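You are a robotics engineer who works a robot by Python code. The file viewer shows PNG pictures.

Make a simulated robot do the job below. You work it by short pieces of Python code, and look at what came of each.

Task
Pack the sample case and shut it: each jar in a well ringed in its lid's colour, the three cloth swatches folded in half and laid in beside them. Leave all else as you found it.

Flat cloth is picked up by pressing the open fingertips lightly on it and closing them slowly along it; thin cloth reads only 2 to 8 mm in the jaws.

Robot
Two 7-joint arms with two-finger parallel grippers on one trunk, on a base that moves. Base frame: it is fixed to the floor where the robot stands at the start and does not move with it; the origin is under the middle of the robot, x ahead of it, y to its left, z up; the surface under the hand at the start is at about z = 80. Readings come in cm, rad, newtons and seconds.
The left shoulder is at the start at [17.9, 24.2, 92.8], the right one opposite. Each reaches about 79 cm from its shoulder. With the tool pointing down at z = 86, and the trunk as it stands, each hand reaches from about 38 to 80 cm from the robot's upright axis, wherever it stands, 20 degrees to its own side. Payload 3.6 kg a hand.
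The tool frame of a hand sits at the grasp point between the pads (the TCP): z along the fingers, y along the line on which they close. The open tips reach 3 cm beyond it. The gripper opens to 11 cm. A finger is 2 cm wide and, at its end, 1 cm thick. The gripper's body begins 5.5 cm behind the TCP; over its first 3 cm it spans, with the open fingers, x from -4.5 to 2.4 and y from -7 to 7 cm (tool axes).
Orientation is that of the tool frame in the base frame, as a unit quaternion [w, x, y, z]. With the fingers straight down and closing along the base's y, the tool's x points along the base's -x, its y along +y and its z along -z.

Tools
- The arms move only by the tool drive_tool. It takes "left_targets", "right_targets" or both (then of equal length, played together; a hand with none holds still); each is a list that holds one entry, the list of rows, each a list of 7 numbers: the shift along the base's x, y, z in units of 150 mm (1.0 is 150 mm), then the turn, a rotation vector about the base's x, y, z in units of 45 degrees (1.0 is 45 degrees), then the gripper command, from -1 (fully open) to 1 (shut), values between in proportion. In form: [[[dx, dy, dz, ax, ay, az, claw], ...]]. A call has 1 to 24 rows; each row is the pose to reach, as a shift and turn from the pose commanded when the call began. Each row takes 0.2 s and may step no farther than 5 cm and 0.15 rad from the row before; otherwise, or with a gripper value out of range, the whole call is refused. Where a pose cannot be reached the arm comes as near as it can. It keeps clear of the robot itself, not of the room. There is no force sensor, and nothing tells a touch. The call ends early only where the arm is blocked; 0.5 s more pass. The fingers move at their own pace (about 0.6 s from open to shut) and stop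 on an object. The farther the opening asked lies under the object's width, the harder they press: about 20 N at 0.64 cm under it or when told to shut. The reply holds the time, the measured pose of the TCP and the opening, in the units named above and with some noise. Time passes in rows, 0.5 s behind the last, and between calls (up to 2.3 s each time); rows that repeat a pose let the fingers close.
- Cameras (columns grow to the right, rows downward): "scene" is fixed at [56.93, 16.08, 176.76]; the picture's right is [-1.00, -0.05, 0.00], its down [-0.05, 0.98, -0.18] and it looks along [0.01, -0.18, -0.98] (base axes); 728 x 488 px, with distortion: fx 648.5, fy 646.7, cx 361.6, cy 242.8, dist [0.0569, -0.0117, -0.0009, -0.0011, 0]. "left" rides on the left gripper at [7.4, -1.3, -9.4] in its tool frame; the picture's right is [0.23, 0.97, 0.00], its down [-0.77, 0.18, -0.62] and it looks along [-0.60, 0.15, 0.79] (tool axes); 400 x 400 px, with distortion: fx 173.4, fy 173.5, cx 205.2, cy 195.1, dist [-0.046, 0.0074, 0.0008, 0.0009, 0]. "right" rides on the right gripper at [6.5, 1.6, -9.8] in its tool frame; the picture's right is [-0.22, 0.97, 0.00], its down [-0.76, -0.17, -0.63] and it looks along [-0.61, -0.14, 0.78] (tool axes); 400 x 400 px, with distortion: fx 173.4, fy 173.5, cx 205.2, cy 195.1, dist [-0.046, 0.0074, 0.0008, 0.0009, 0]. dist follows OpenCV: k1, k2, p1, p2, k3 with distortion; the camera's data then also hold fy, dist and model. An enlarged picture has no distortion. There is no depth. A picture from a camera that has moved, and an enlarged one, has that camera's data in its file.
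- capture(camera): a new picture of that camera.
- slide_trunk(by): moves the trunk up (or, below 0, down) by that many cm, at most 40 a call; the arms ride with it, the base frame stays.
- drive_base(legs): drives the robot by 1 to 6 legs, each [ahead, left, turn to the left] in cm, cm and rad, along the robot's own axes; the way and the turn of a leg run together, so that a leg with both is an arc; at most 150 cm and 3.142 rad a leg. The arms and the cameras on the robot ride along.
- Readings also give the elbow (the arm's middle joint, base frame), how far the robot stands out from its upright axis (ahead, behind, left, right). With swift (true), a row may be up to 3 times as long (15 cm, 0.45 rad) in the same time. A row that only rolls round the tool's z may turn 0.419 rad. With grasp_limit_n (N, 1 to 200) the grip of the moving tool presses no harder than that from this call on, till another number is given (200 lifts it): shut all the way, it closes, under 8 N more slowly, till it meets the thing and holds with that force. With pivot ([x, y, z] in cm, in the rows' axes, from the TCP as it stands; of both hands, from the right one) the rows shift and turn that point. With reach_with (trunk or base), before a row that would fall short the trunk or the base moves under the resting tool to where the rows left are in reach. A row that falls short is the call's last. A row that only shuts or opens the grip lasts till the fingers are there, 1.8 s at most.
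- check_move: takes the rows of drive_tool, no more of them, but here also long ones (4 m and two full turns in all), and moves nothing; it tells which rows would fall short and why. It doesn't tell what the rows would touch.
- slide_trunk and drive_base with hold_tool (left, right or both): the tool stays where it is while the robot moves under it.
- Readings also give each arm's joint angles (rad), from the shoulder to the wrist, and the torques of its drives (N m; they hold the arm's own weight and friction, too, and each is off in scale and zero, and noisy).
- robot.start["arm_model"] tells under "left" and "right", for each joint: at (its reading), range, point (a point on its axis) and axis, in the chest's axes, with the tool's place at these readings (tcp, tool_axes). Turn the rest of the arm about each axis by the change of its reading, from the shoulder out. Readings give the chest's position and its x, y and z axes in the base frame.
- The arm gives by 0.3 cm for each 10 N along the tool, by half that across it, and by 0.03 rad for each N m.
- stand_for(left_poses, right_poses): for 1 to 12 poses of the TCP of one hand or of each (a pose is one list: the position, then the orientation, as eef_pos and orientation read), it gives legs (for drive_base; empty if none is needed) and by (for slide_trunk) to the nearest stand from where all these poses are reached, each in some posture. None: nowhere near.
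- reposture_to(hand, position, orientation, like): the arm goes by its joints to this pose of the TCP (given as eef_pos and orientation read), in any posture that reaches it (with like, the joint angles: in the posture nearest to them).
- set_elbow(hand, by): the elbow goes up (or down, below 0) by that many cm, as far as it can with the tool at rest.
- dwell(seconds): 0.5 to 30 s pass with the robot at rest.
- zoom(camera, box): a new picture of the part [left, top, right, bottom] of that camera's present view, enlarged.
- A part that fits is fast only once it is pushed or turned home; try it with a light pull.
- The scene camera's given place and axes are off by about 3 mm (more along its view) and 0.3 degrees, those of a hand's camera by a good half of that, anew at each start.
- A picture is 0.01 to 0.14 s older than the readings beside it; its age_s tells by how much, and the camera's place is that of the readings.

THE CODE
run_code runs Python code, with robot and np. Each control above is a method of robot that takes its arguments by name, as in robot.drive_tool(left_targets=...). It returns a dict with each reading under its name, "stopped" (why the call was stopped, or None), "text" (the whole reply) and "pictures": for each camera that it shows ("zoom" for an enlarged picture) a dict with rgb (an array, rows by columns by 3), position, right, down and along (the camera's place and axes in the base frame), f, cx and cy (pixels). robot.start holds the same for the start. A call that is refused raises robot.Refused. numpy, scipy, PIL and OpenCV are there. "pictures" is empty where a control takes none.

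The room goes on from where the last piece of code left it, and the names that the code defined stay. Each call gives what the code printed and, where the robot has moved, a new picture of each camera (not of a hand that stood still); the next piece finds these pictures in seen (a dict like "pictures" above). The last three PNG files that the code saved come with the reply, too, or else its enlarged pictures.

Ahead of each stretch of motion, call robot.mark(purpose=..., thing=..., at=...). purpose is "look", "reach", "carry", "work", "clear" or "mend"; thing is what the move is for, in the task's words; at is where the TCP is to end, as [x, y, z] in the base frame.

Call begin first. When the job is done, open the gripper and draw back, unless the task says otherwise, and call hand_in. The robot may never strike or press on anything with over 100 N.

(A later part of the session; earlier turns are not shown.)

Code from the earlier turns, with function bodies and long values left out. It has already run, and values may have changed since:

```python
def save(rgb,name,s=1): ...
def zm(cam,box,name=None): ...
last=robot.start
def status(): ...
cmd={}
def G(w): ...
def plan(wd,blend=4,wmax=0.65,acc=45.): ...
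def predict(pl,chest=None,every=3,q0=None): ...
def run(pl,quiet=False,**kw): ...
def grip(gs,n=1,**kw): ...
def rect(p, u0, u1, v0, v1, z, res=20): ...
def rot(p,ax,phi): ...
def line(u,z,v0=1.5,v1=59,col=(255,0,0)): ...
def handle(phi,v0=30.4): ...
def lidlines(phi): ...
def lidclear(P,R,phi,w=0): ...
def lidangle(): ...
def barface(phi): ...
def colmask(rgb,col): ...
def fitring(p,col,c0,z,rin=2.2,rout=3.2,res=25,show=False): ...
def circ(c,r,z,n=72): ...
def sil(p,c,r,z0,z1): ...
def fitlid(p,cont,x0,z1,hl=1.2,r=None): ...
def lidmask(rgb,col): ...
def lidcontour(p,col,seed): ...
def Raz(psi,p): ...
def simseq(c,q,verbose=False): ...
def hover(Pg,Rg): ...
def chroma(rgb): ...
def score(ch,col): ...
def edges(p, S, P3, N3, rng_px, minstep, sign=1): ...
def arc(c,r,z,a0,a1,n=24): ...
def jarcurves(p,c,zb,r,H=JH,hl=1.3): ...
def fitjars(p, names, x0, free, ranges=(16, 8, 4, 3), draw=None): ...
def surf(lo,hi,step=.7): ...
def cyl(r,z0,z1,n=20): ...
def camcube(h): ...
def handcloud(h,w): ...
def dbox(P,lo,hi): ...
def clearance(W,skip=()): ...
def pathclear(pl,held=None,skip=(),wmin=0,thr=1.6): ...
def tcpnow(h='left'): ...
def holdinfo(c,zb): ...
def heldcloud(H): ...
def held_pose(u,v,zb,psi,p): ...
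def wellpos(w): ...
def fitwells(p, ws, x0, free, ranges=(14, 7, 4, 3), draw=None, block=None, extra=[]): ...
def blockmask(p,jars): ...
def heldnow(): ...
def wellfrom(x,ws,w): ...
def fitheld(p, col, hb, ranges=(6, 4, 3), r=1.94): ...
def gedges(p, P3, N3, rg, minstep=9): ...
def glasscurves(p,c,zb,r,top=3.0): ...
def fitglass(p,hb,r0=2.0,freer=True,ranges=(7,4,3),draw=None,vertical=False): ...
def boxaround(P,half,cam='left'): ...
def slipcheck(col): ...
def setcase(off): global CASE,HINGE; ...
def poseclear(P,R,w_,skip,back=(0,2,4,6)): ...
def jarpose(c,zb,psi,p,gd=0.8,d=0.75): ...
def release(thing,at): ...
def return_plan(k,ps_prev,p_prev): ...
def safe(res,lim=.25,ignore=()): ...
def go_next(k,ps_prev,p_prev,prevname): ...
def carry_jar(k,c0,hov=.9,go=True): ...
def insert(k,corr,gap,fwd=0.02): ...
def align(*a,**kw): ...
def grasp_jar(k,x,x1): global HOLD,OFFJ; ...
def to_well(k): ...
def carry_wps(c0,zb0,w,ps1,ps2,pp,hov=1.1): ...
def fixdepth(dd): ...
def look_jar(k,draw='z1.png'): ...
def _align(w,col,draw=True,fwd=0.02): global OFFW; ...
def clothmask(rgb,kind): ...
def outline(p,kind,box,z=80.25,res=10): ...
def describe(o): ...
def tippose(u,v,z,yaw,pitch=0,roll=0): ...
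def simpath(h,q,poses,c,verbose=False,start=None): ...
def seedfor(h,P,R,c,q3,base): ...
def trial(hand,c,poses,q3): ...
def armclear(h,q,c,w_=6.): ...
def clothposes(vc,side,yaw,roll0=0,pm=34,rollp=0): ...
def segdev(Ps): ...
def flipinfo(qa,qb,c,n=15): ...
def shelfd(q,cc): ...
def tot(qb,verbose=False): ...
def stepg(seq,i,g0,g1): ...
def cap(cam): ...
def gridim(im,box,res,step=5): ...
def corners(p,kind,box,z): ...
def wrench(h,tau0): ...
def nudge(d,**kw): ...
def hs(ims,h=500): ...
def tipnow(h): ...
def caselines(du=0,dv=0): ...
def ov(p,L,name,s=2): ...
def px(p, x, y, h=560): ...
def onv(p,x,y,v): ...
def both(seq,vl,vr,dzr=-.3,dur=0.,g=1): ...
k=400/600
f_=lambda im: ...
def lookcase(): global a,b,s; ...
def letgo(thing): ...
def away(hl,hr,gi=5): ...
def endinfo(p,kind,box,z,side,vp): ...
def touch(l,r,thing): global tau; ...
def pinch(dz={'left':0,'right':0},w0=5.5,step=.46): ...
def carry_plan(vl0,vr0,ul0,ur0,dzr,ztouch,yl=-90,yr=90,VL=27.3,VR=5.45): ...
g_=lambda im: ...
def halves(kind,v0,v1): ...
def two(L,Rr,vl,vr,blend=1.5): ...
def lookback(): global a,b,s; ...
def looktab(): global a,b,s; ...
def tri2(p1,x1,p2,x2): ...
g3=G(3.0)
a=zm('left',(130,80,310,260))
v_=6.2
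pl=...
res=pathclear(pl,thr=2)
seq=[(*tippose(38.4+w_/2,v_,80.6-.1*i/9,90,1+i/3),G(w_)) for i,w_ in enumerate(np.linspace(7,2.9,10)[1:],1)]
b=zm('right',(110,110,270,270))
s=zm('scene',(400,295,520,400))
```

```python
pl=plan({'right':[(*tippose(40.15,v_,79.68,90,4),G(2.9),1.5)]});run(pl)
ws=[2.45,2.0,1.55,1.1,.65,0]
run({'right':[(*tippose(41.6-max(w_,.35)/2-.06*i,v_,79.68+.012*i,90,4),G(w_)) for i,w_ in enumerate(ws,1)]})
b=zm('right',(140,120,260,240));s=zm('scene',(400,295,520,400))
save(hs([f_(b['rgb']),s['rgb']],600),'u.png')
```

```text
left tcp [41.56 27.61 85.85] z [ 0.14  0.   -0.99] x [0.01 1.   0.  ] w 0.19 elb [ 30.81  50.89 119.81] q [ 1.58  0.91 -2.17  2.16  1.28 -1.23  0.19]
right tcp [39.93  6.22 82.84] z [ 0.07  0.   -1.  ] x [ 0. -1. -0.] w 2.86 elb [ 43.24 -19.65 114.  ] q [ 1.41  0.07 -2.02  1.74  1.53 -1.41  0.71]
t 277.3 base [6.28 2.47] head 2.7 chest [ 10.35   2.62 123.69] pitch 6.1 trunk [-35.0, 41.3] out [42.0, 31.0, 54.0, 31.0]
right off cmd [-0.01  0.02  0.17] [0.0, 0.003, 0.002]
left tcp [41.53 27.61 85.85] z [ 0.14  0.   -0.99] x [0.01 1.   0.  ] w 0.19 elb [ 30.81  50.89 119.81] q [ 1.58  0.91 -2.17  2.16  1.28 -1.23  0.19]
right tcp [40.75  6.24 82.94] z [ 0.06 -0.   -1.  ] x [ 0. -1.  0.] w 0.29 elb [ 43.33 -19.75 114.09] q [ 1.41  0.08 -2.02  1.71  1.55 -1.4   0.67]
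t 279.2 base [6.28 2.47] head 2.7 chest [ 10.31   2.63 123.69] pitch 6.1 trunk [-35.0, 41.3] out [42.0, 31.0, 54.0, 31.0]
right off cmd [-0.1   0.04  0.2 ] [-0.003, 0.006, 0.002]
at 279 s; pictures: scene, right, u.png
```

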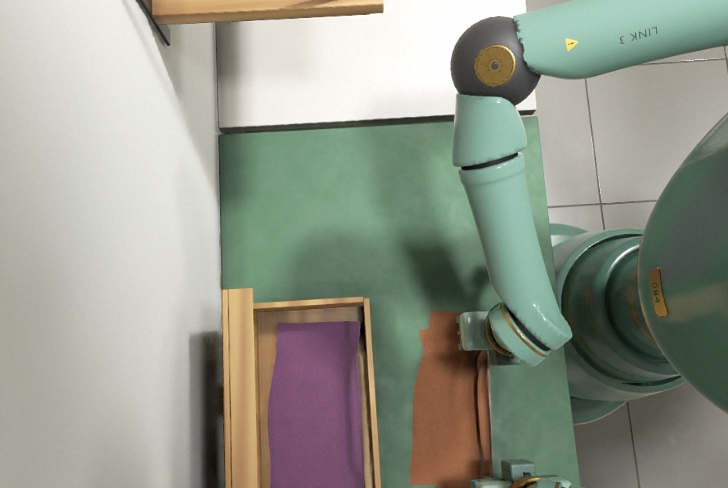

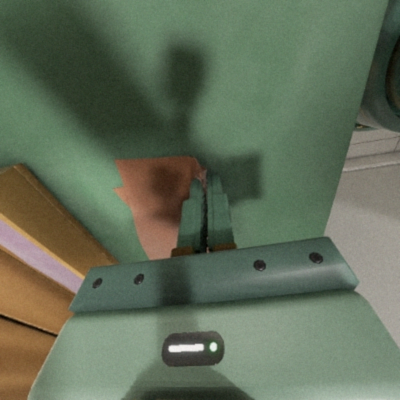

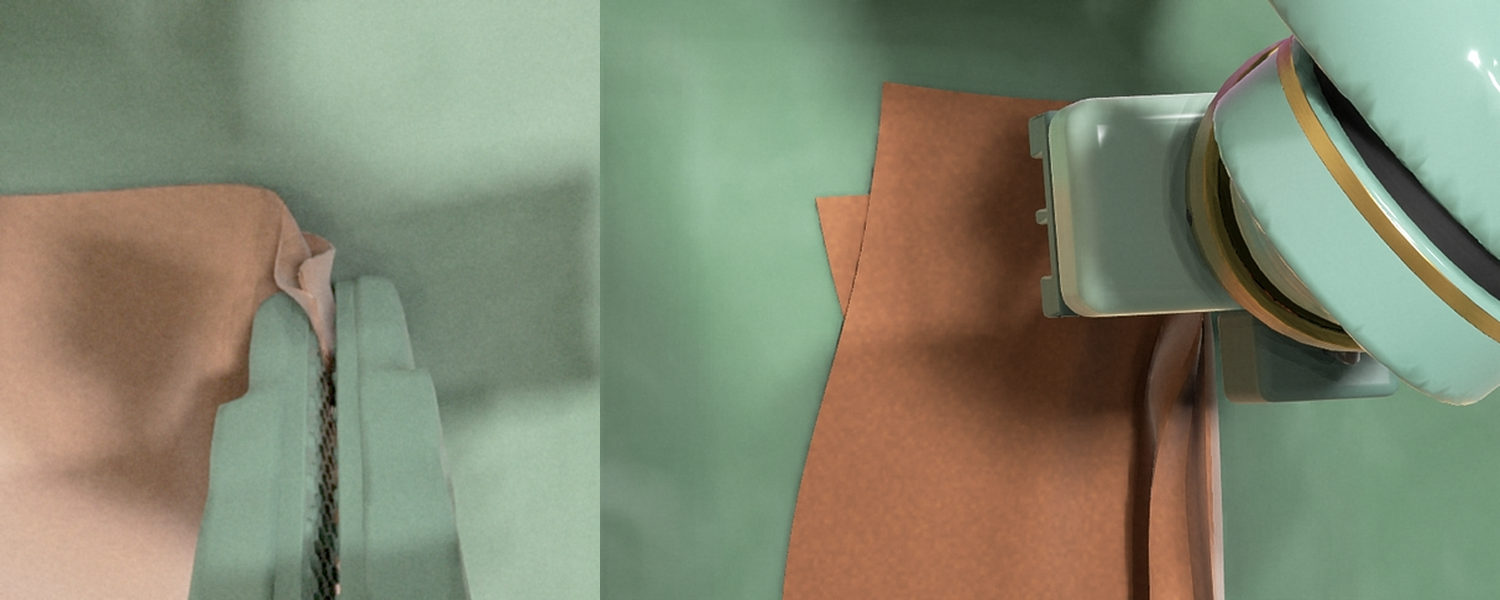

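```python
vl,vr=27.6,6.25
pl=two([(42.1,85.5,7,5),(44,92,7,9),(47,96.5,12,9)],[(41.7,82.6,5,5),(43.9,89.2,7,9),(47,93.7,12,9)],vl,vr,2.)
print([round(float(np.linalg.norm((a_[0]+3*a_[1][:,2])-(b_[0]+3*b_[1][:,2]))),2) for a_,b_ in zip(pl['left'],pl['right'])])
robot.mark(purpose='carry',thing='red-brown cloth swatch, folded, into the case',at=[float(x) for x in tippose(63.5,vr,84,90,22)[0]])
run(pl)
a=zm('left',(120,70,260,230));b=zm('right',(150,80,290,240));s=zm('scene',(400,320,540,488))
save(hs([f_(a['rgb']),f_(b['rgb'])],650),'u.png')
```

```text
[21.63, 21.59, 21.57, 21.55, 21.54, 21.54, 21.53, 21.53, 21.53, 21.53, 21.53]
left tcp [46.41 27.6  99.37] z [ 0.21  0.   -0.98] x [0. 1. 0.] w 0.19 elb [ 29.63  51.82 127.28] q [ 1.94  0.96 -2.08  2.23  1.7  -1.4   0.09]
right tcp [46.42  6.23 96.68] z [ 0.21  0.   -0.98] x [-0. -1. -0.] w 0.29 elb [ 44.78 -21.33 124.28] q [ 1.74  0.13 -1.89  1.85  1.78 -1.55  0.71]
t 281.9 base [6.28 2.47] head 2.7 chest [ 10.41   2.6  123.56] pitch 6.2 trunk [-35.0, 41.3] out [46.0, 31.0, 55.0, 32.0]
left off cmd [ 0.04 -0.   -0.06] [0.002, -0.002, -0.002]
right off cmd [ 0.05 -0.02  0.05] [0.003, 0.003, -0.003]
at 282 s; pictures: scene, right, left, u.png
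```

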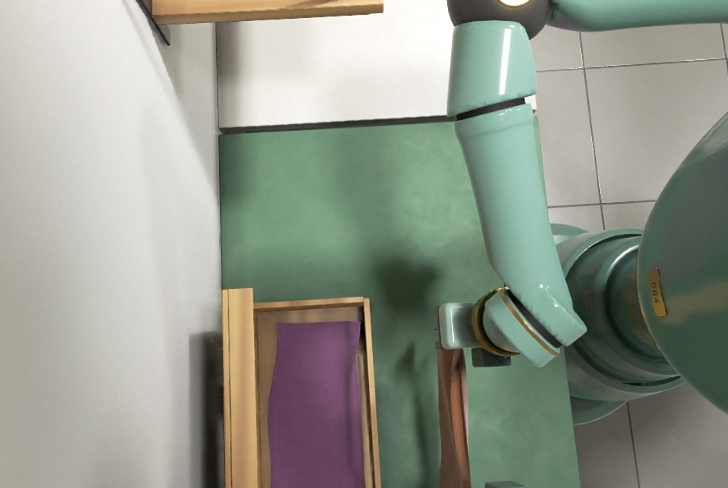

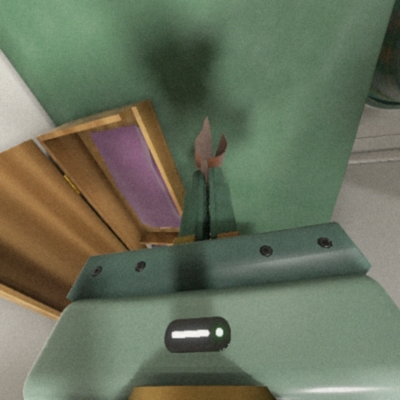

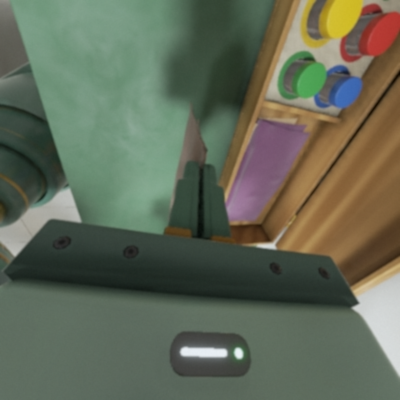

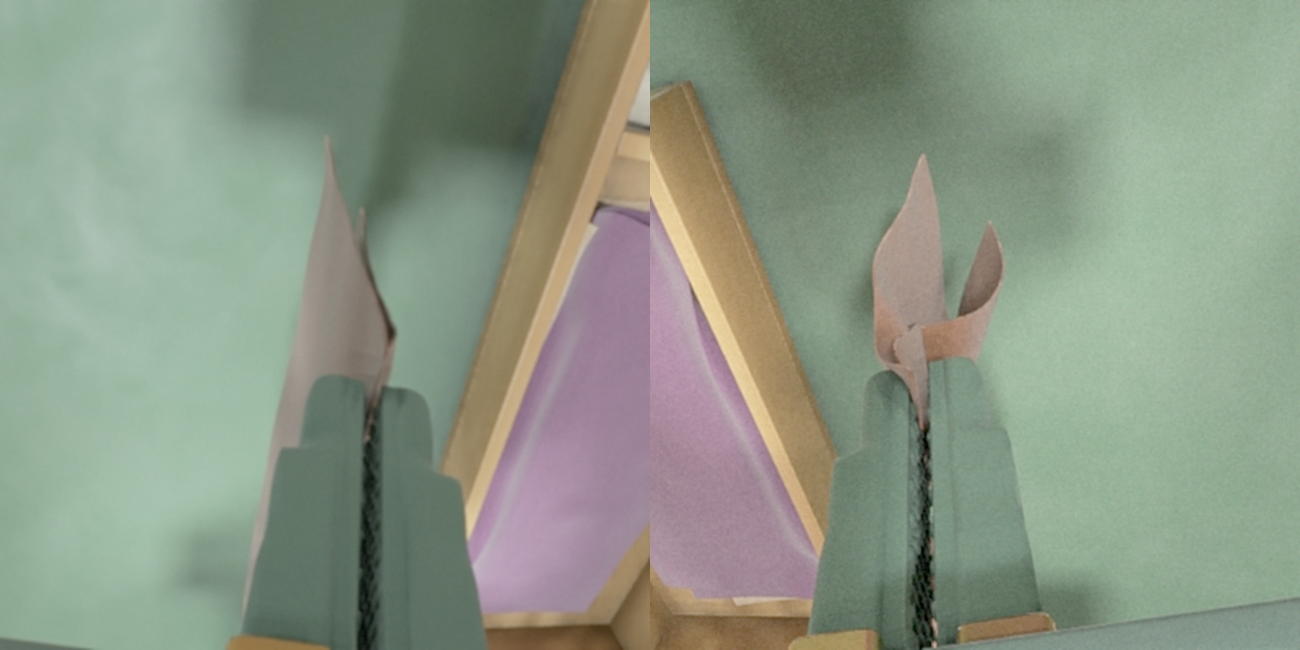

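```python
L=[(55,98.3,25,14),(65.5,97.6,41,13),(70.5,94.3,47,8),(70.5,92.6,47,5),(69.9,90.8,46,4)]
Rr=[(55,95.5,25,14),(65.8,94.8,41,13),(71.1,91.6,47,8),(71.1,90.0,47,5),(70.9,88.5,46,4)]
pl=two(L,Rr,vl,vr,2.);predict(pl);res=pathclear(pl,thr=2.2);safe(res,1.)
run(pl);lookback()
```

```text
left 16 rows; elbow vmax 51.8, min margin 0.30, max err 0.02 end q [ 1.55  0.69 -1.95  1.59  0.77 -0.91  0.13] elb [ 35.69  45.84 119.03]
right 16 rows; elbow vmax -17.1, min margin 0.39, max err 0.01 end q [ 1.5  -0.01 -2.01  1.14  0.99 -1.2   0.47] elb [ 43.81 -17.09 116.71]
near: l.body-lid 2.1@11, r.fin-lid 2.1@12
left tcp [67.75 27.62 92.76] z [ 0.72 -0.   -0.69] x [-0.  1. -0.] w 0.19 elb [ 35.53  45.87 118.79] q [ 1.53  0.69 -1.93  1.58  0.76 -0.91  0.13]
right tcp [68.8   6.25 90.64] z [ 0.72  0.   -0.7 ] x [-0. -1. -0.] w 0.26 elb [ 43.72 -17.07 116.79] q [ 1.5  -0.01 -2.    1.14  0.99 -1.19  0.47]
t 286.0 base [6.28 2.47] head 2.7 chest [ 10.35   2.63 123.68] pitch 6.1 trunk [-35.0, 41.3] out [65.0, 31.0, 49.0, 30.0]
left off cmd [ 0.01  0.02 -0.12] [-0.001, -0.002, 0.001]
right off cmd [ 0.05 -0.    0.06] [0.004, 0.003, -0.002]
at 286 s; pictures: scene, right, left, u.png, v.png
```

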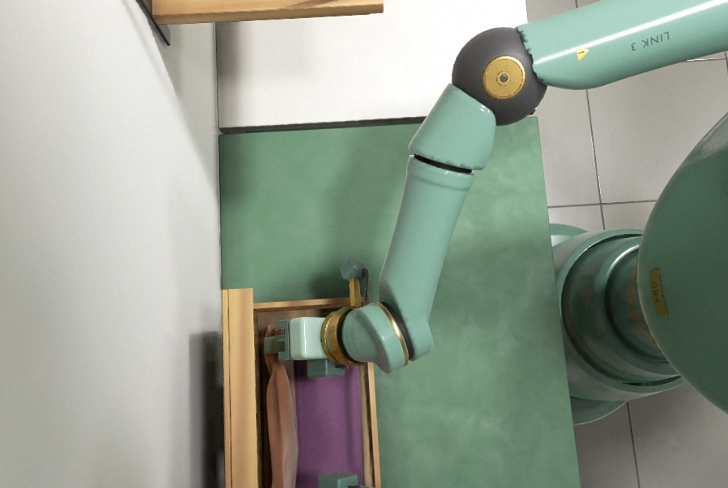

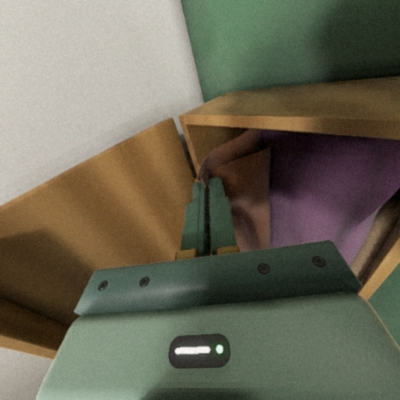

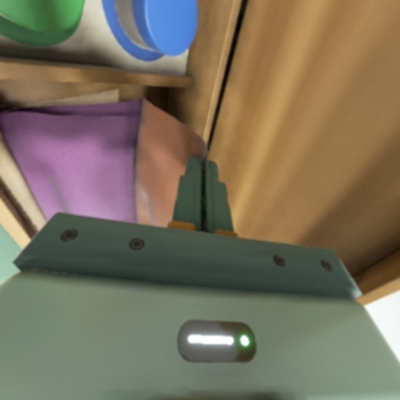

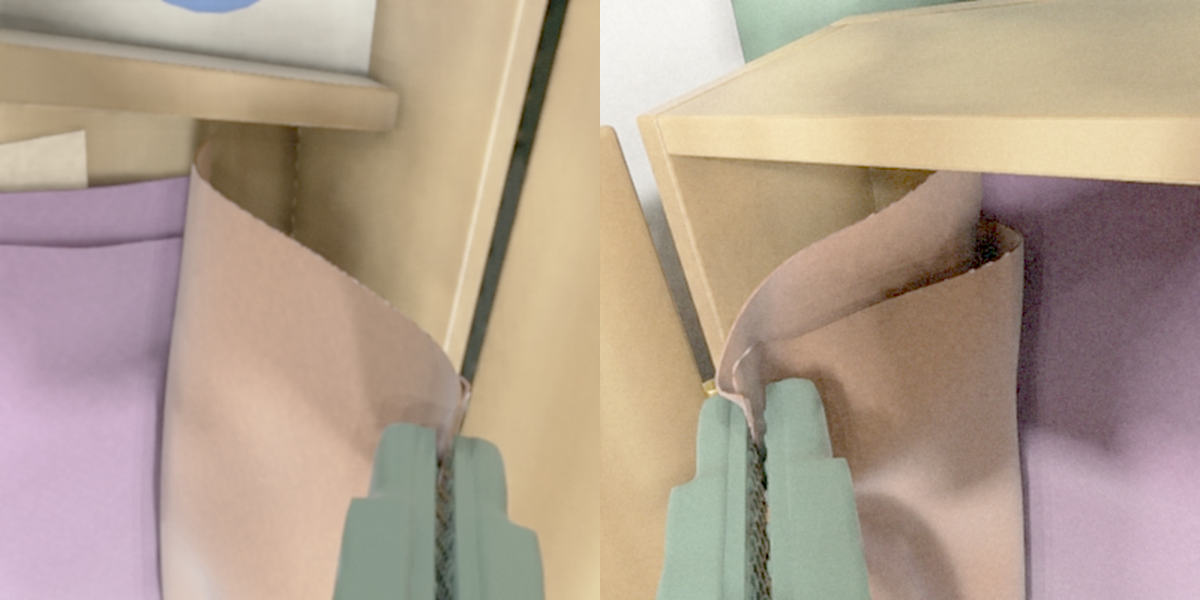

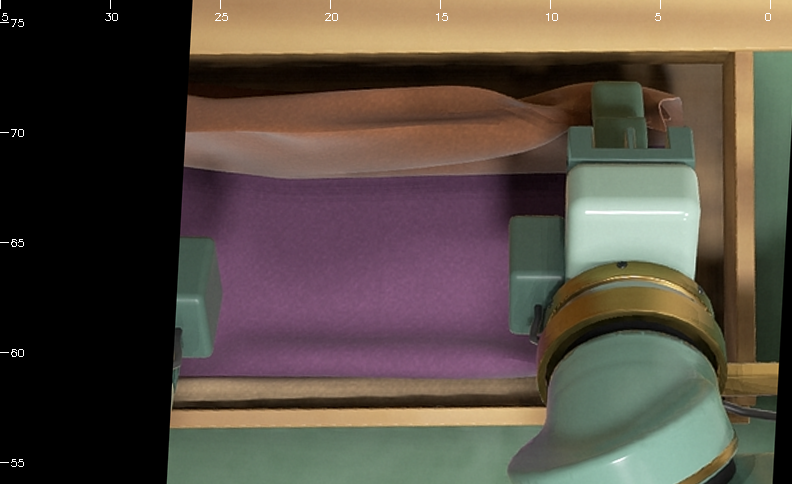

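```python
pl=two([(67.2,88.8,41,5),(64.3,86.5,31,5),(61.6,84.7,20,4)],[(68.4,86.9,42,5),(65.7,85.4,34,5),(63.1,84.3,26,4)],vl,vr)
res=pathclear(pl,thr=1.6,wmin=1.2);safe(res,.5)
run(pl);lookcase()
```

```text
near: 
left tcp [60.56 27.59 87.47] z [ 0.34  0.   -0.94] x [-0.  1.  0.] w 0.19 elb [ 36.35  45.18 120.2 ] q [ 1.61  0.66 -2.06  1.58  1.4  -0.99 -0.19]
right tcp [61.76  6.24 87.01] z [ 0.44  0.   -0.9 ] x [-0.   -1.   -0.01] w 0.26 elb [ 43.78 -18.31 116.3 ] q [ 1.49  0.03 -1.96  1.24  1.35 -1.26  0.32]
t 288.8 base [6.28 2.47] head 2.7 chest [ 10.38   2.62 123.58] pitch 6.2 trunk [-35.0, 41.3] out [59.0, 31.0, 49.0, 30.0]
left off cmd [-0.01 -0.01 -0.05] [0.003, -0.002, 0.001]
right off cmd [-0.02 -0.01  0.01] [0.005, -0.0, -0.004]
at 289 s; pictures: scene, right, left, u.png, v.png
```

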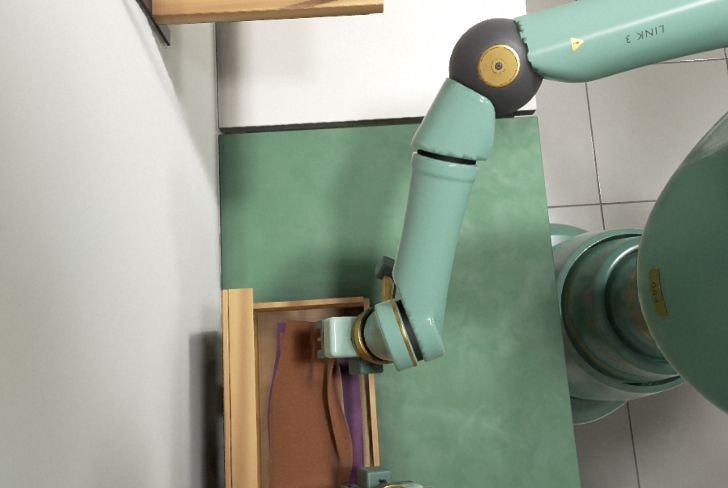

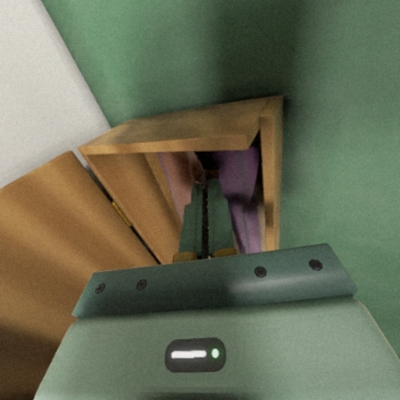

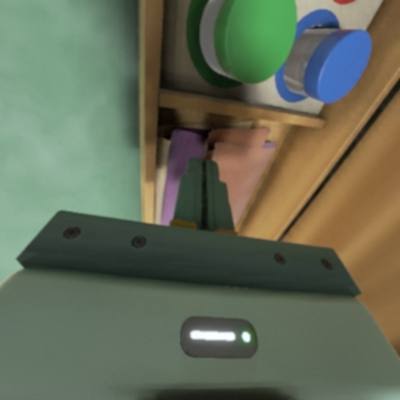

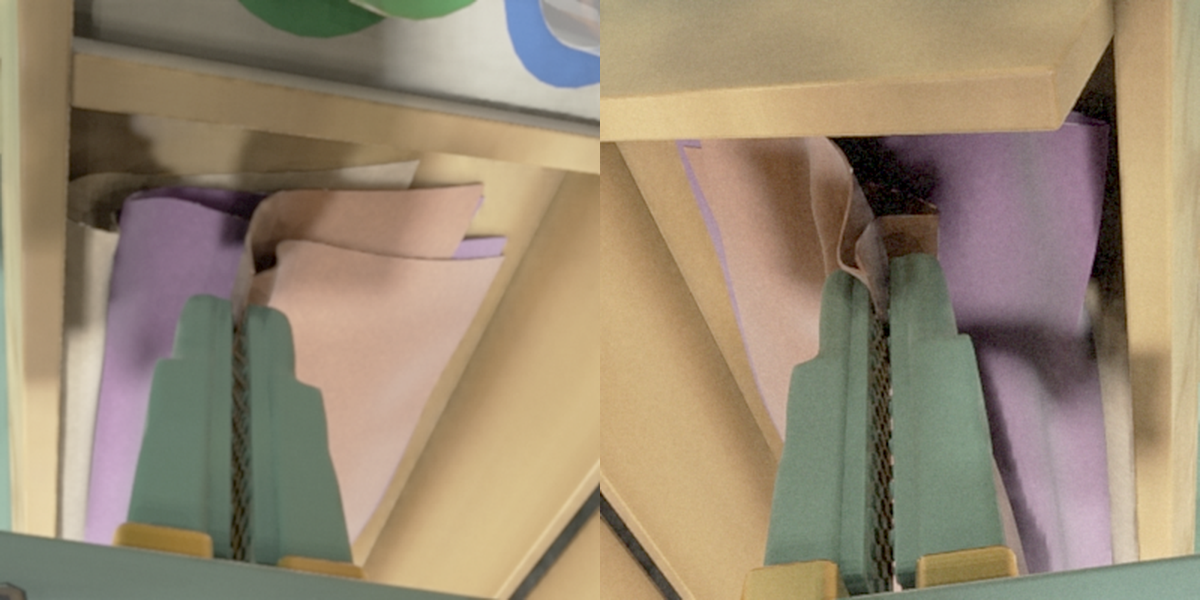

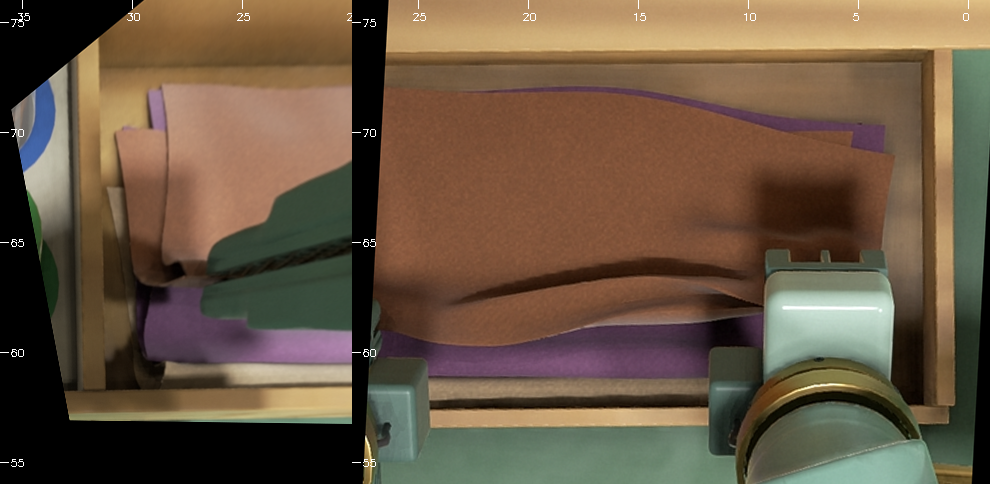

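```python
letgo('red-brown cloth swatch, now in the case')
w={}
P,R,g=cmd['left'];w['left']=[(P-3.3*R[:,2],R,g,5),(*tippose(57.5,28.5,92.5,-90,22),g,10)]
P,R,g=cmd['right'];w['right']=[(P-4.5*R[:,2],R,g,5),(*tippose(53,2,92.5,90,20),g,14)]
pl=plan(w,blend=2);res=pathclear(pl,thr=2);safe(res,.5)
robot.mark(purpose='clear',thing='red-brown cloth swatch, now in the case',at=[float(x) for x in pl['right'][-1][0]])
run(pl)
a=zm('left',(150,40,390,280));b=zm('right',(40,100,230,290));s=zm('scene',(220,290,400,488))
save(hs([f_(a['rgb']),f_(b['rgb'])],650),'u.png')
save(np.hstack([gridim(rect(a,54,76,20,36,82.2,24),(54,76,20,36),24),gridim(rect(s,54,76,-1,28,82.3,24),(54,76,-1,28),24)]),'v.png')
```

```text
near: 
left tcp [56.38 28.51 95.21] z [ 0.37 -0.   -0.93] x [-0.  1. -0.] w 1.2 elb [ 32.97  49.24 124.8 ] q [ 1.8   0.83 -2.08  1.91  1.43 -1.14 -0.05]
right tcp [51.95  1.99 95.35] z [ 0.34  0.   -0.94] x [-0.   -1.   -0.01] w 1.2 elb [ 44.56 -25.21 123.31] q [ 1.71  0.26 -1.94  1.85  1.57 -1.5   0.64]
t 291.8 base [6.28 2.47] head 2.7 chest [ 10.39   2.62 123.57] pitch 6.2 trunk [-35.0, 41.3] out [54.0, 31.0, 53.0, 35.0]
left off cmd [ 0.    0.01 -0.07] [-0.002, 0.001, 0.0]
right off cmd [-0.02 -0.01  0.03] [0.006, 0.001, -0.001]
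at 292 s; pictures: scene, right, left, u.png, v.png
```

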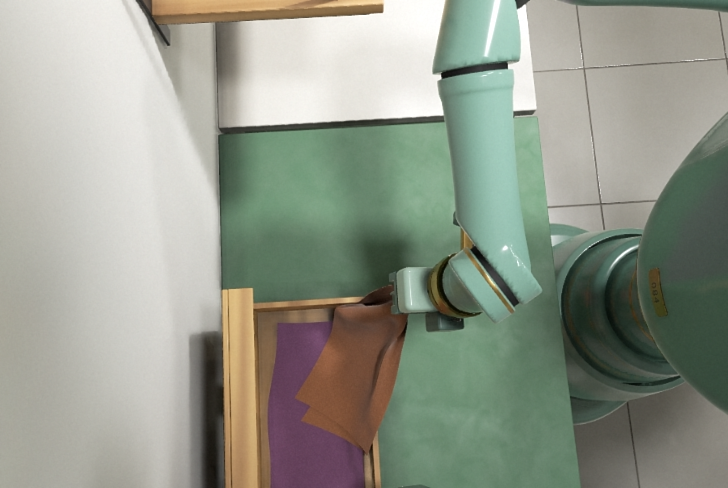

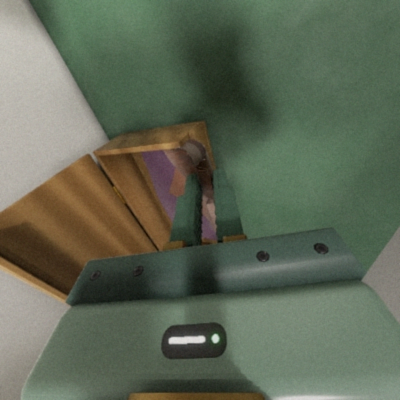

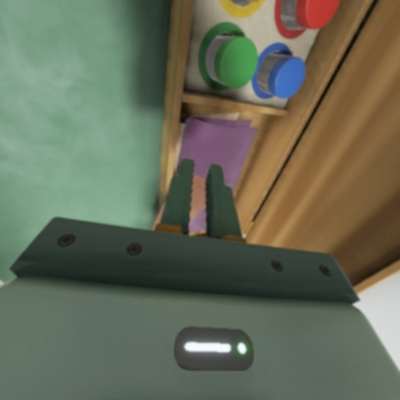

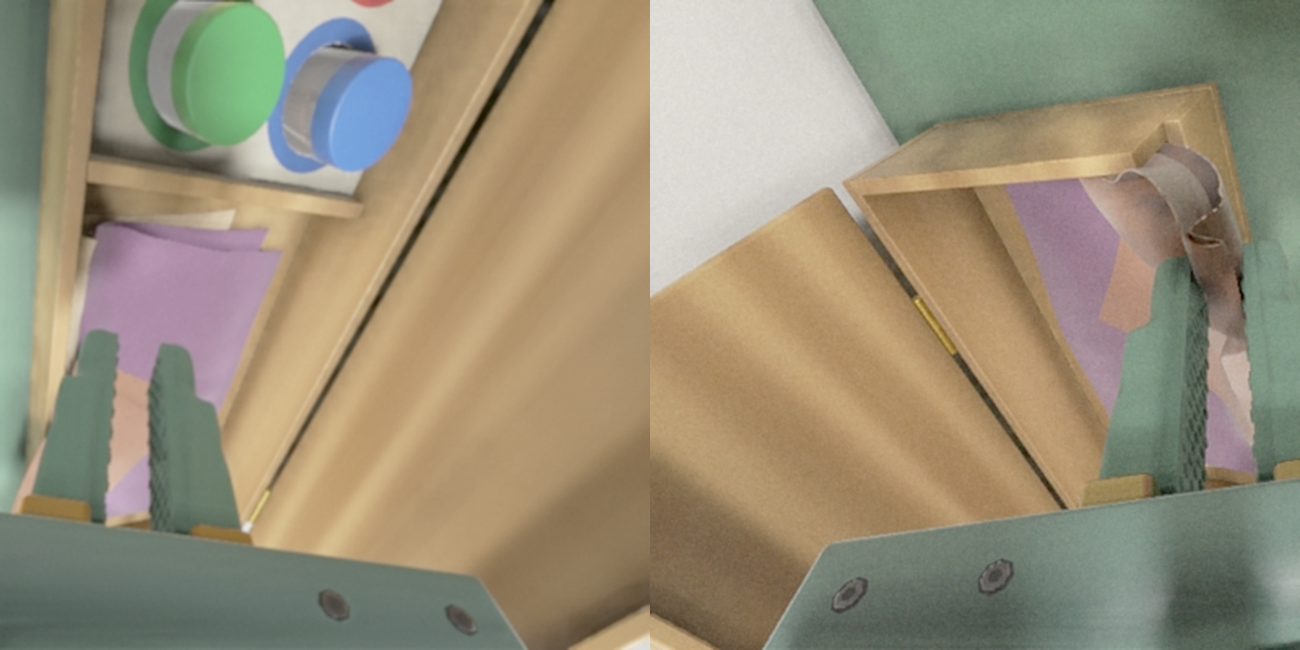

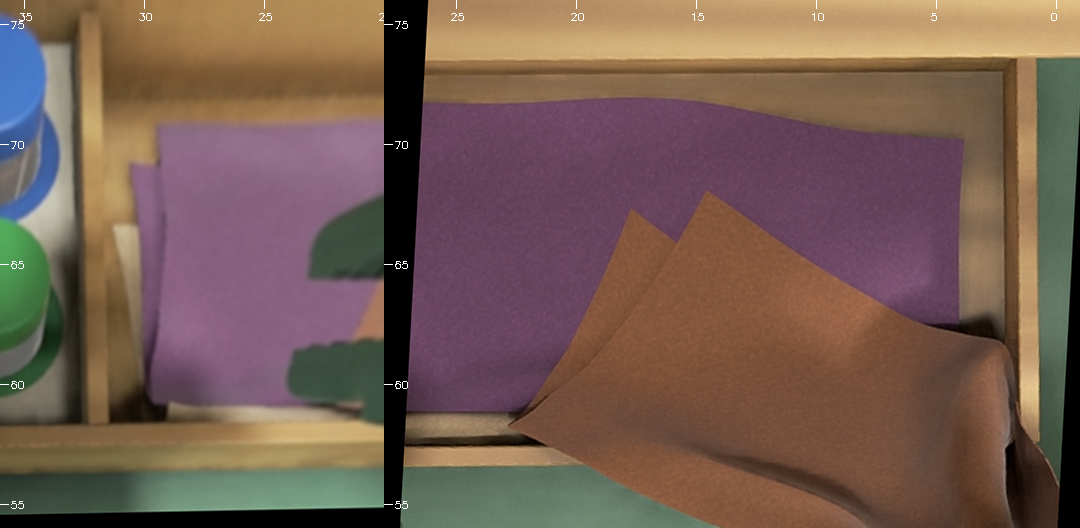

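```python
robot.mark(purpose='mend',thing='red-brown cloth swatch: trail it onto the table to take it up afresh',at=[float(x) for x in tippose(38,-20,82.5,90,4)[0]])
grip({'right':1.});status()
b=zm('right',(150,110,270,230));s=zm('scene',(280,260,460,470))
save(hs([f_(b['rgb']),s['rgb']],600),'u.png')
```

```text
left tcp [56.37 28.52 95.21] z [ 0.37 -0.   -0.93] x [-0.  1. -0.] w 1.2 elb [ 32.97  49.24 124.91] q [ 1.8   0.83 -2.08  1.91  1.43 -1.14 -0.05]
right tcp [51.99  1.99 95.35] z [ 0.34  0.   -0.94] x [-0. -1. -0.] w 0.24 elb [ 44.56 -25.21 123.31] q [ 1.71  0.26 -1.93  1.85  1.57 -1.5   0.63]
t 297.0 base [6.28 2.47] head 2.7 chest [ 10.38   2.64 123.57] pitch 6.2 trunk [-35.0, 41.3] out [54.0, 31.0, 53.0, 35.0]
at 297 s; pictures: scene, right, u.png
```

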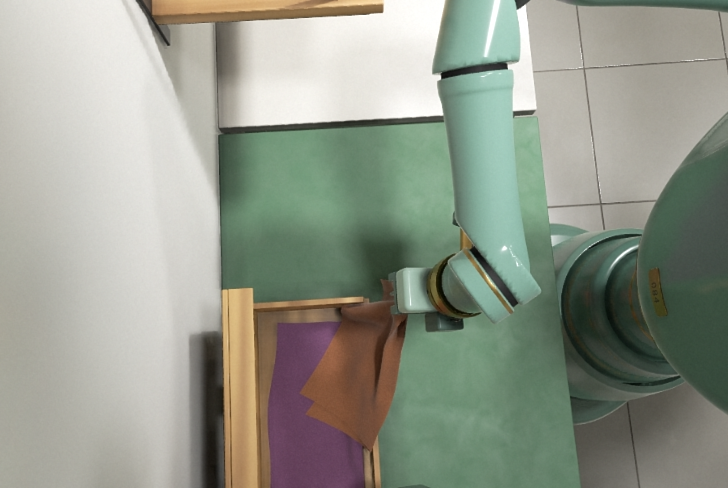

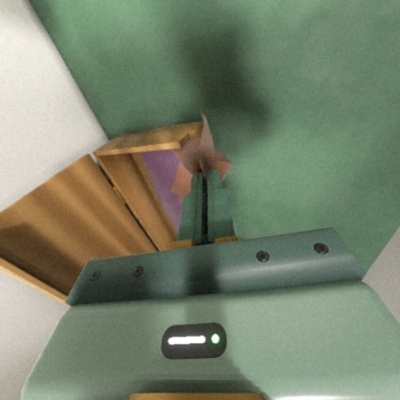

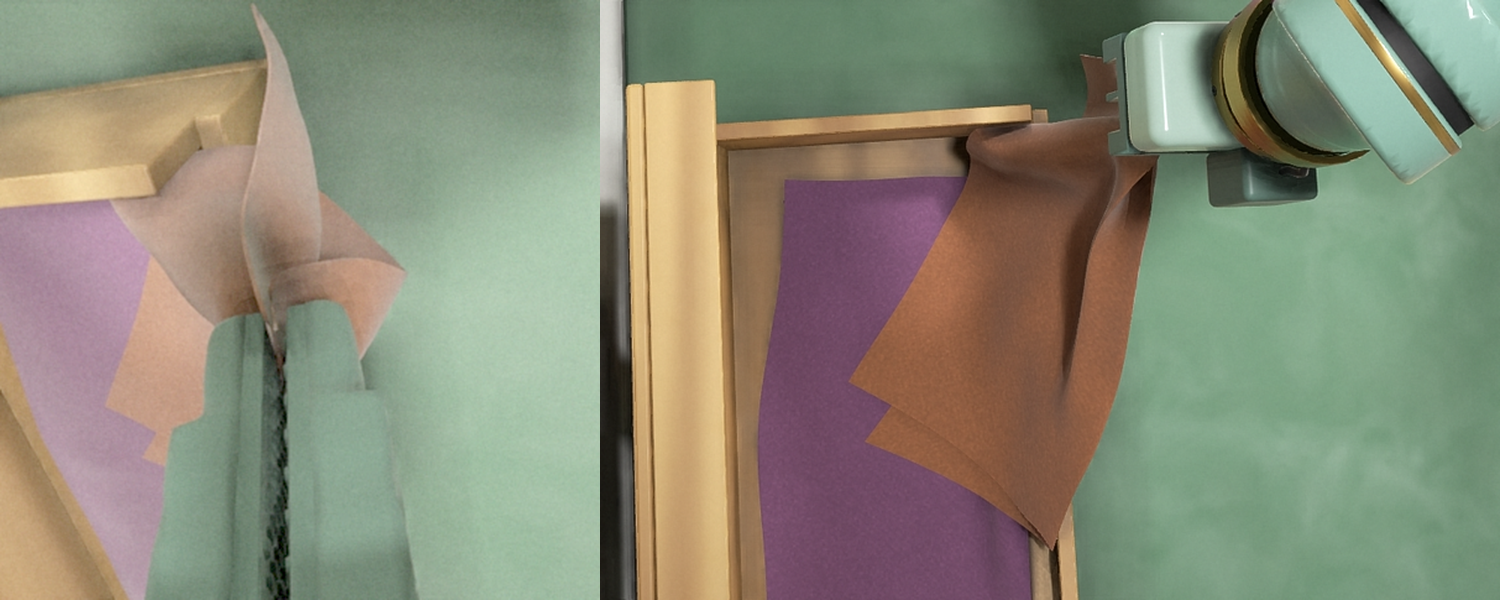

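```python
w={'right':[(*tippose(47.5,1.2,89.8,90,16),1,7),(*tippose(40.5,0,83.6,90,10),1,7),(*tippose(39.3,-8,82.6,90,7),1,8),(*tippose(39,-15,82.3,90,6),1,8),(*tippose(37.8,-19.5,82.3,90,6),1,7)]}
pl=plan(w,blend=3);predict(pl);res=pathclear(pl,thr=2);safe(res,.5)
run(pl)
s=zm('scene',(350,120,560,330));tb=(28,58,-26,10)
save(gridim(rect(s,*tb,80.4,24),tb,24),'v.png')
```

```text
right 24 rows; elbow vmax -25.2, min margin 0.19, max err 0.02 end q [ 1.56  0.94 -2.26  2.32  1.17 -1.29  0.47] elb [ 34.5  -44.25 119.16]
near: 
left tcp [56.36 28.52 95.21] z [ 0.37 -0.   -0.93] x [-0.  1. -0.] w 1.2 elb [ 32.97  49.24 124.91] q [ 1.8   0.83 -2.08  1.9   1.43 -1.14 -0.05]
right tcp [ 37.51 -19.53  85.34] z [ 0.1  -0.   -0.99] x [-0. -1.  0.] w 0.24 elb [ 33.91 -44.7  118.51] q [ 1.51  0.96 -2.2   2.32  1.18 -1.32  0.45]
t 302.3 base [6.28 2.47] head 2.7 chest [ 10.35   2.61 123.73] pitch 6.1 trunk [-35.0, 41.3] out [54.0, 31.0, 53.0, 55.0]
right off cmd [ 0.03 -0.03  0.06] [-0.003, -0.0, -0.001]
at 302 s; pictures: scene, right, v.png
```

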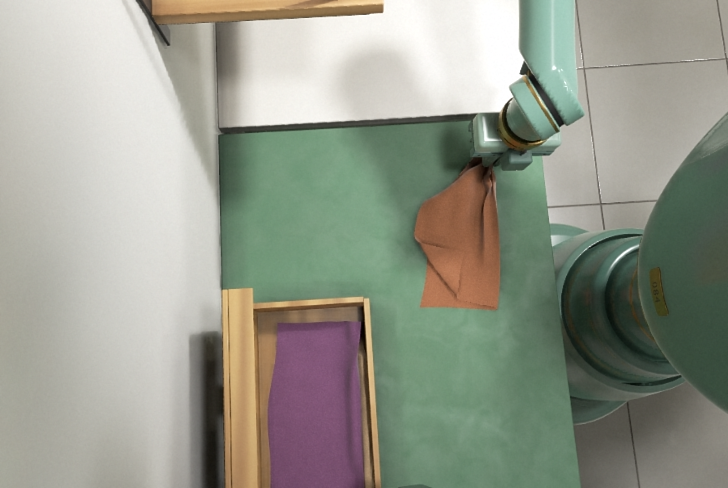

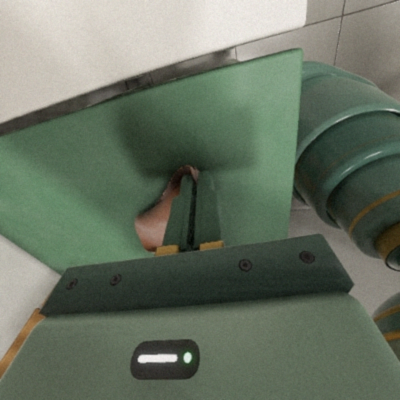

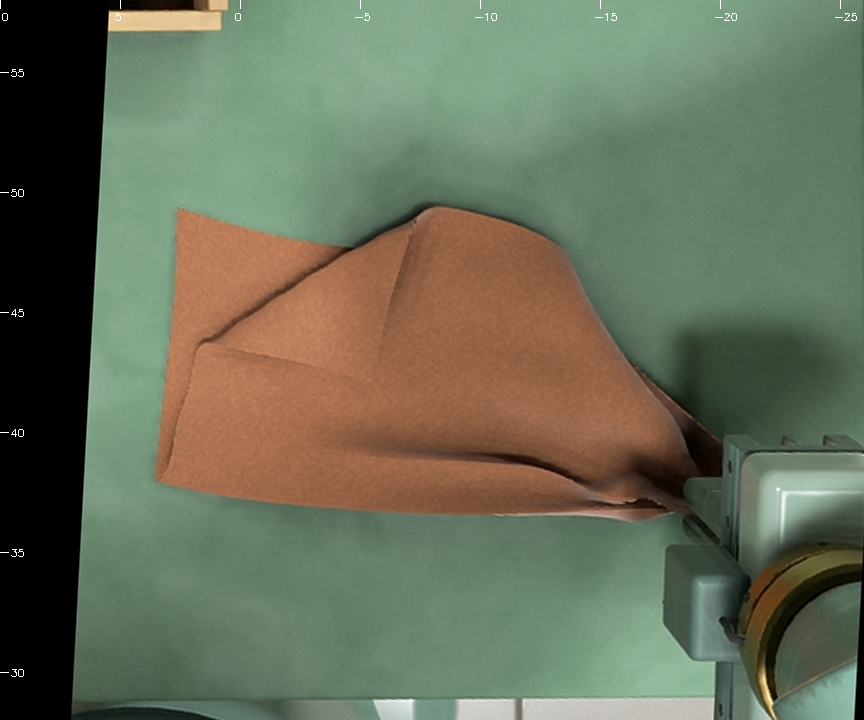

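```python
s_=zm('scene',(280,260,460,470));kk=s_['rgb'].shape[0]/600
X,e=tri2(s_,(482*kk,55*kk),b,(252*k,5*k));print(X,e,np.linalg.norm(X-np.array([53,2,92.5])))
X,e=tri2(s_,(487*kk,115*kk),b,(252*k,5*k));print(X,e)
g3=G(3.2)
pl=plan({'left':[(*tippose(47,15,90,-92,10),G(1.2),18),(*tippose(39.3,2.6,85.5,-95,4),G(1.2),18),(*tippose(38.9,1.8,83.2,-96,3),G(1.2),8)]},blend=3)
pl['left']=stepg(pl['left'],3,G(1.2),g3);predict(pl);res=pathclear(pl,thr=2);safe(res,.5)
robot.mark(purpose='mend',thing='red-brown cloth swatch: take up the left end of its fold',at=[float(x) for x in tippose(38.9,1.8,80.2,-96,3)[0]])
run(pl)
a=zm('left',(130,90,330,290));save(f_(a['rgb']),'u.png',2);save(gridim(rect(a,33,52,-8,6,80.1,40),(33,52,-8,6),40,1),'v.png')
```

```text
[55.23 -1.74 85.02] 1.0209114182462755 8.651455920630006
[55.72 -0.08 82.37] 3.5738198246221913
left 13 rows; elbow vmax 49.0, min margin 0.44, max err 0.01 end q [ 1.57  0.04 -2.09  1.85  1.62 -1.32  0.57] elb [ 42.05  27.02 118.71]
near: 
left tcp [38.73  1.82 86.15] z [ 0.06 -0.   -1.  ] x [0.1  0.99 0.  ] w 3.19 elb [ 42.14  27.05 118.81] q [ 1.57  0.04 -2.09  1.85  1.61 -1.32  0.58]
right tcp [ 37.46 -19.52  85.35] z [ 0.1  -0.   -0.99] x [-0. -1.  0.] w 0.24 elb [ 33.91 -44.7  118.51] q [ 1.51  0.96 -2.2   2.33  1.18 -1.33  0.46]
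t 305.4 base [6.28 2.47] head 2.7 chest [ 10.35   2.58 123.66] pitch 6.1 trunk [-35.0, 41.3] out [43.0, 31.0, 31.0, 55.0]
left off cmd [-0.01  0.02 -0.05] [-0.001, -0.006, 0.0]
at 305 s; pictures: scene, left, u.png, v.png
```

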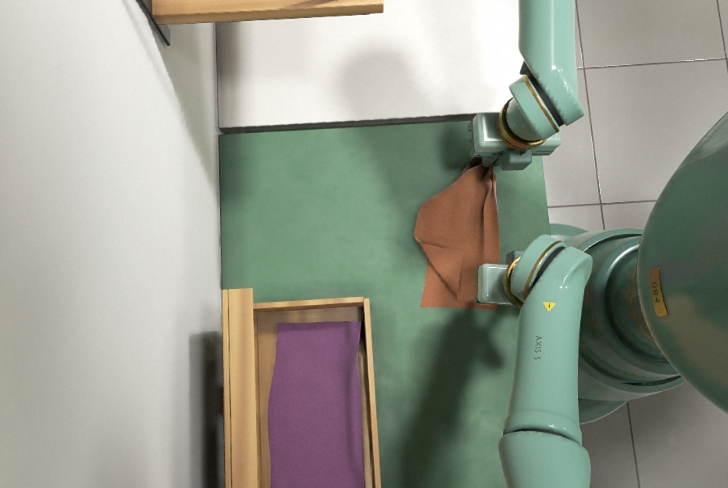

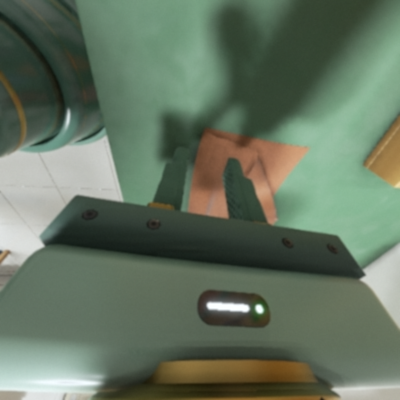

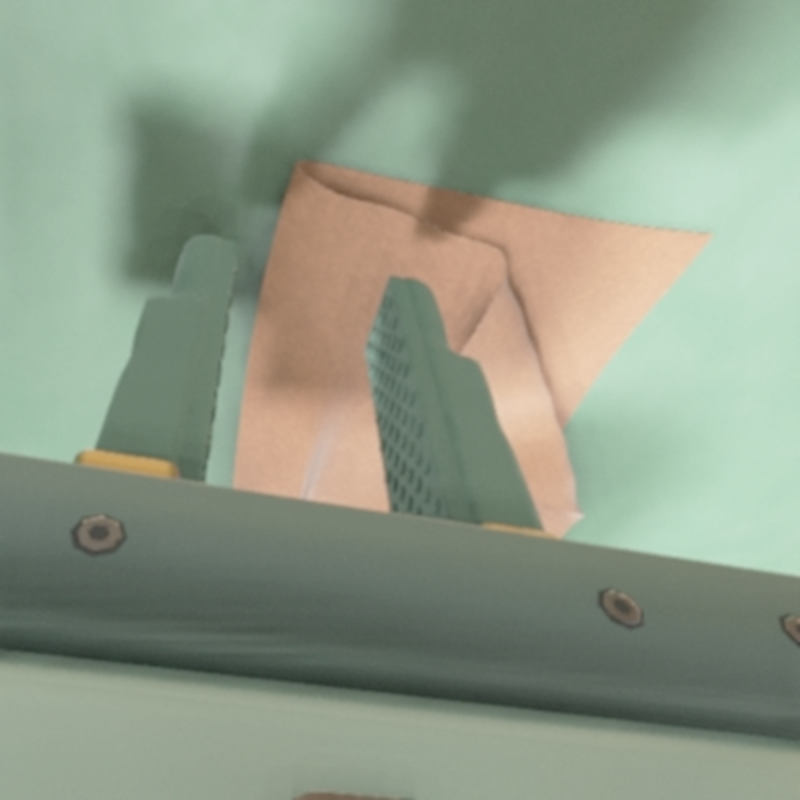

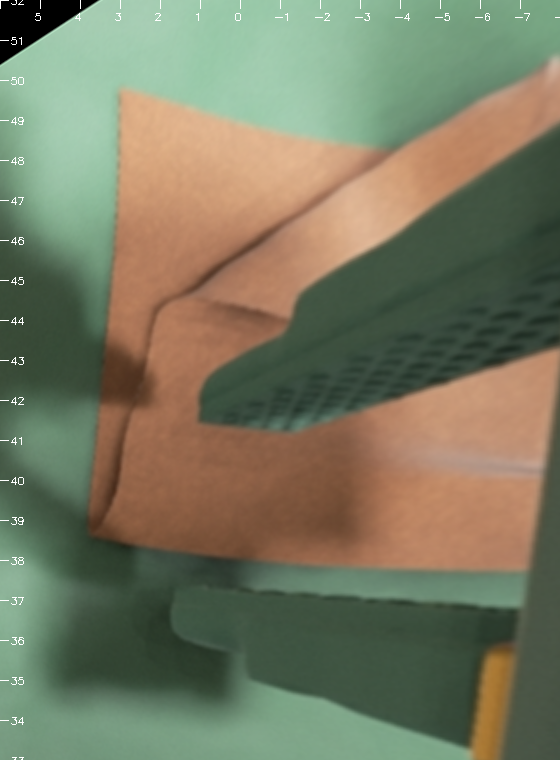

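```python
tau={'left':np.array(last['left_joint torques'])}
pl=plan({'left':[(*tippose(39.05,1.45,81.2,-97,2),g3,6),(*tippose(39.05,1.45,79.93,-97,2),g3,2)]},blend=.3);run(pl);print(*wrench('left',tau['left']))
P,R,g=cmd['left'];ws=[2.75,2.3,1.85,1.4,.95,.5,0]
run({'left':[(P+[0,0,.005*i],R,G(w_)) for i,w_ in enumerate(ws,1)]})
a=zm('left',(150,100,310,260));save(f_(a['rgb']),'u.png',2);save(gridim(rect(a,33,52,-8,6,80.1,40),(33,52,-8,6),40,1),'v.png')
```

```text
left tcp [38.93  1.5  83.06] z [ 0.04 -0.   -1.  ] x [0.12 0.99 0.  ] w 3.22 elb [ 41.58  26.5  116.29] q [ 1.49  0.02 -2.11  1.76  1.57 -1.29  0.51]
right tcp [ 37.46 -19.52  85.36] z [ 0.1  -0.   -0.99] x [-0. -1.  0.] w 0.24 elb [ 33.91 -44.7  118.51] q [ 1.51  0.96 -2.2   2.33  1.18 -1.33  0.46]
t 306.7 base [6.28 2.47] head 2.7 chest [ 10.34   2.59 123.67] pitch 6.1 trunk [-35.0, 41.3] out [43.0, 31.0, 31.0, 55.0]
left off cmd [-0.01  0.05  0.13] [-0.001, -0.005, 0.001]
[0.43 1.28 5.94] [-1.51 -0.71 -1.53 -0.07 -0.08  0.17  0.05]
left tcp [38.84  1.39 83.2 ] z [ 0.04 -0.   -1.  ] x [0.12 0.99 0.  ] w 0.7 elb [ 41.67  26.4  116.4 ] q [ 1.5   0.02 -2.11  1.76  1.57 -1.29  0.51]
right tcp [ 37.4  -19.52  85.39] z [ 0.1  -0.   -0.99] x [-0. -1.  0.] w 0.24 elb [ 33.91 -44.7  118.51] q [ 1.51  0.96 -2.2   2.33  1.18 -1.33  0.46]
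t 313.7 base [6.28 2.47] head 2.7 chest [ 10.29   2.58 123.65] pitch 6.1 trunk [-35.0, 41.3] out [43.0, 31.0, 31.0, 55.0]
left off cmd [-0.1  -0.06  0.24] [-0.001, -0.005, 0.001]
at 314 s; pictures: scene, left, u.png, v.png
```

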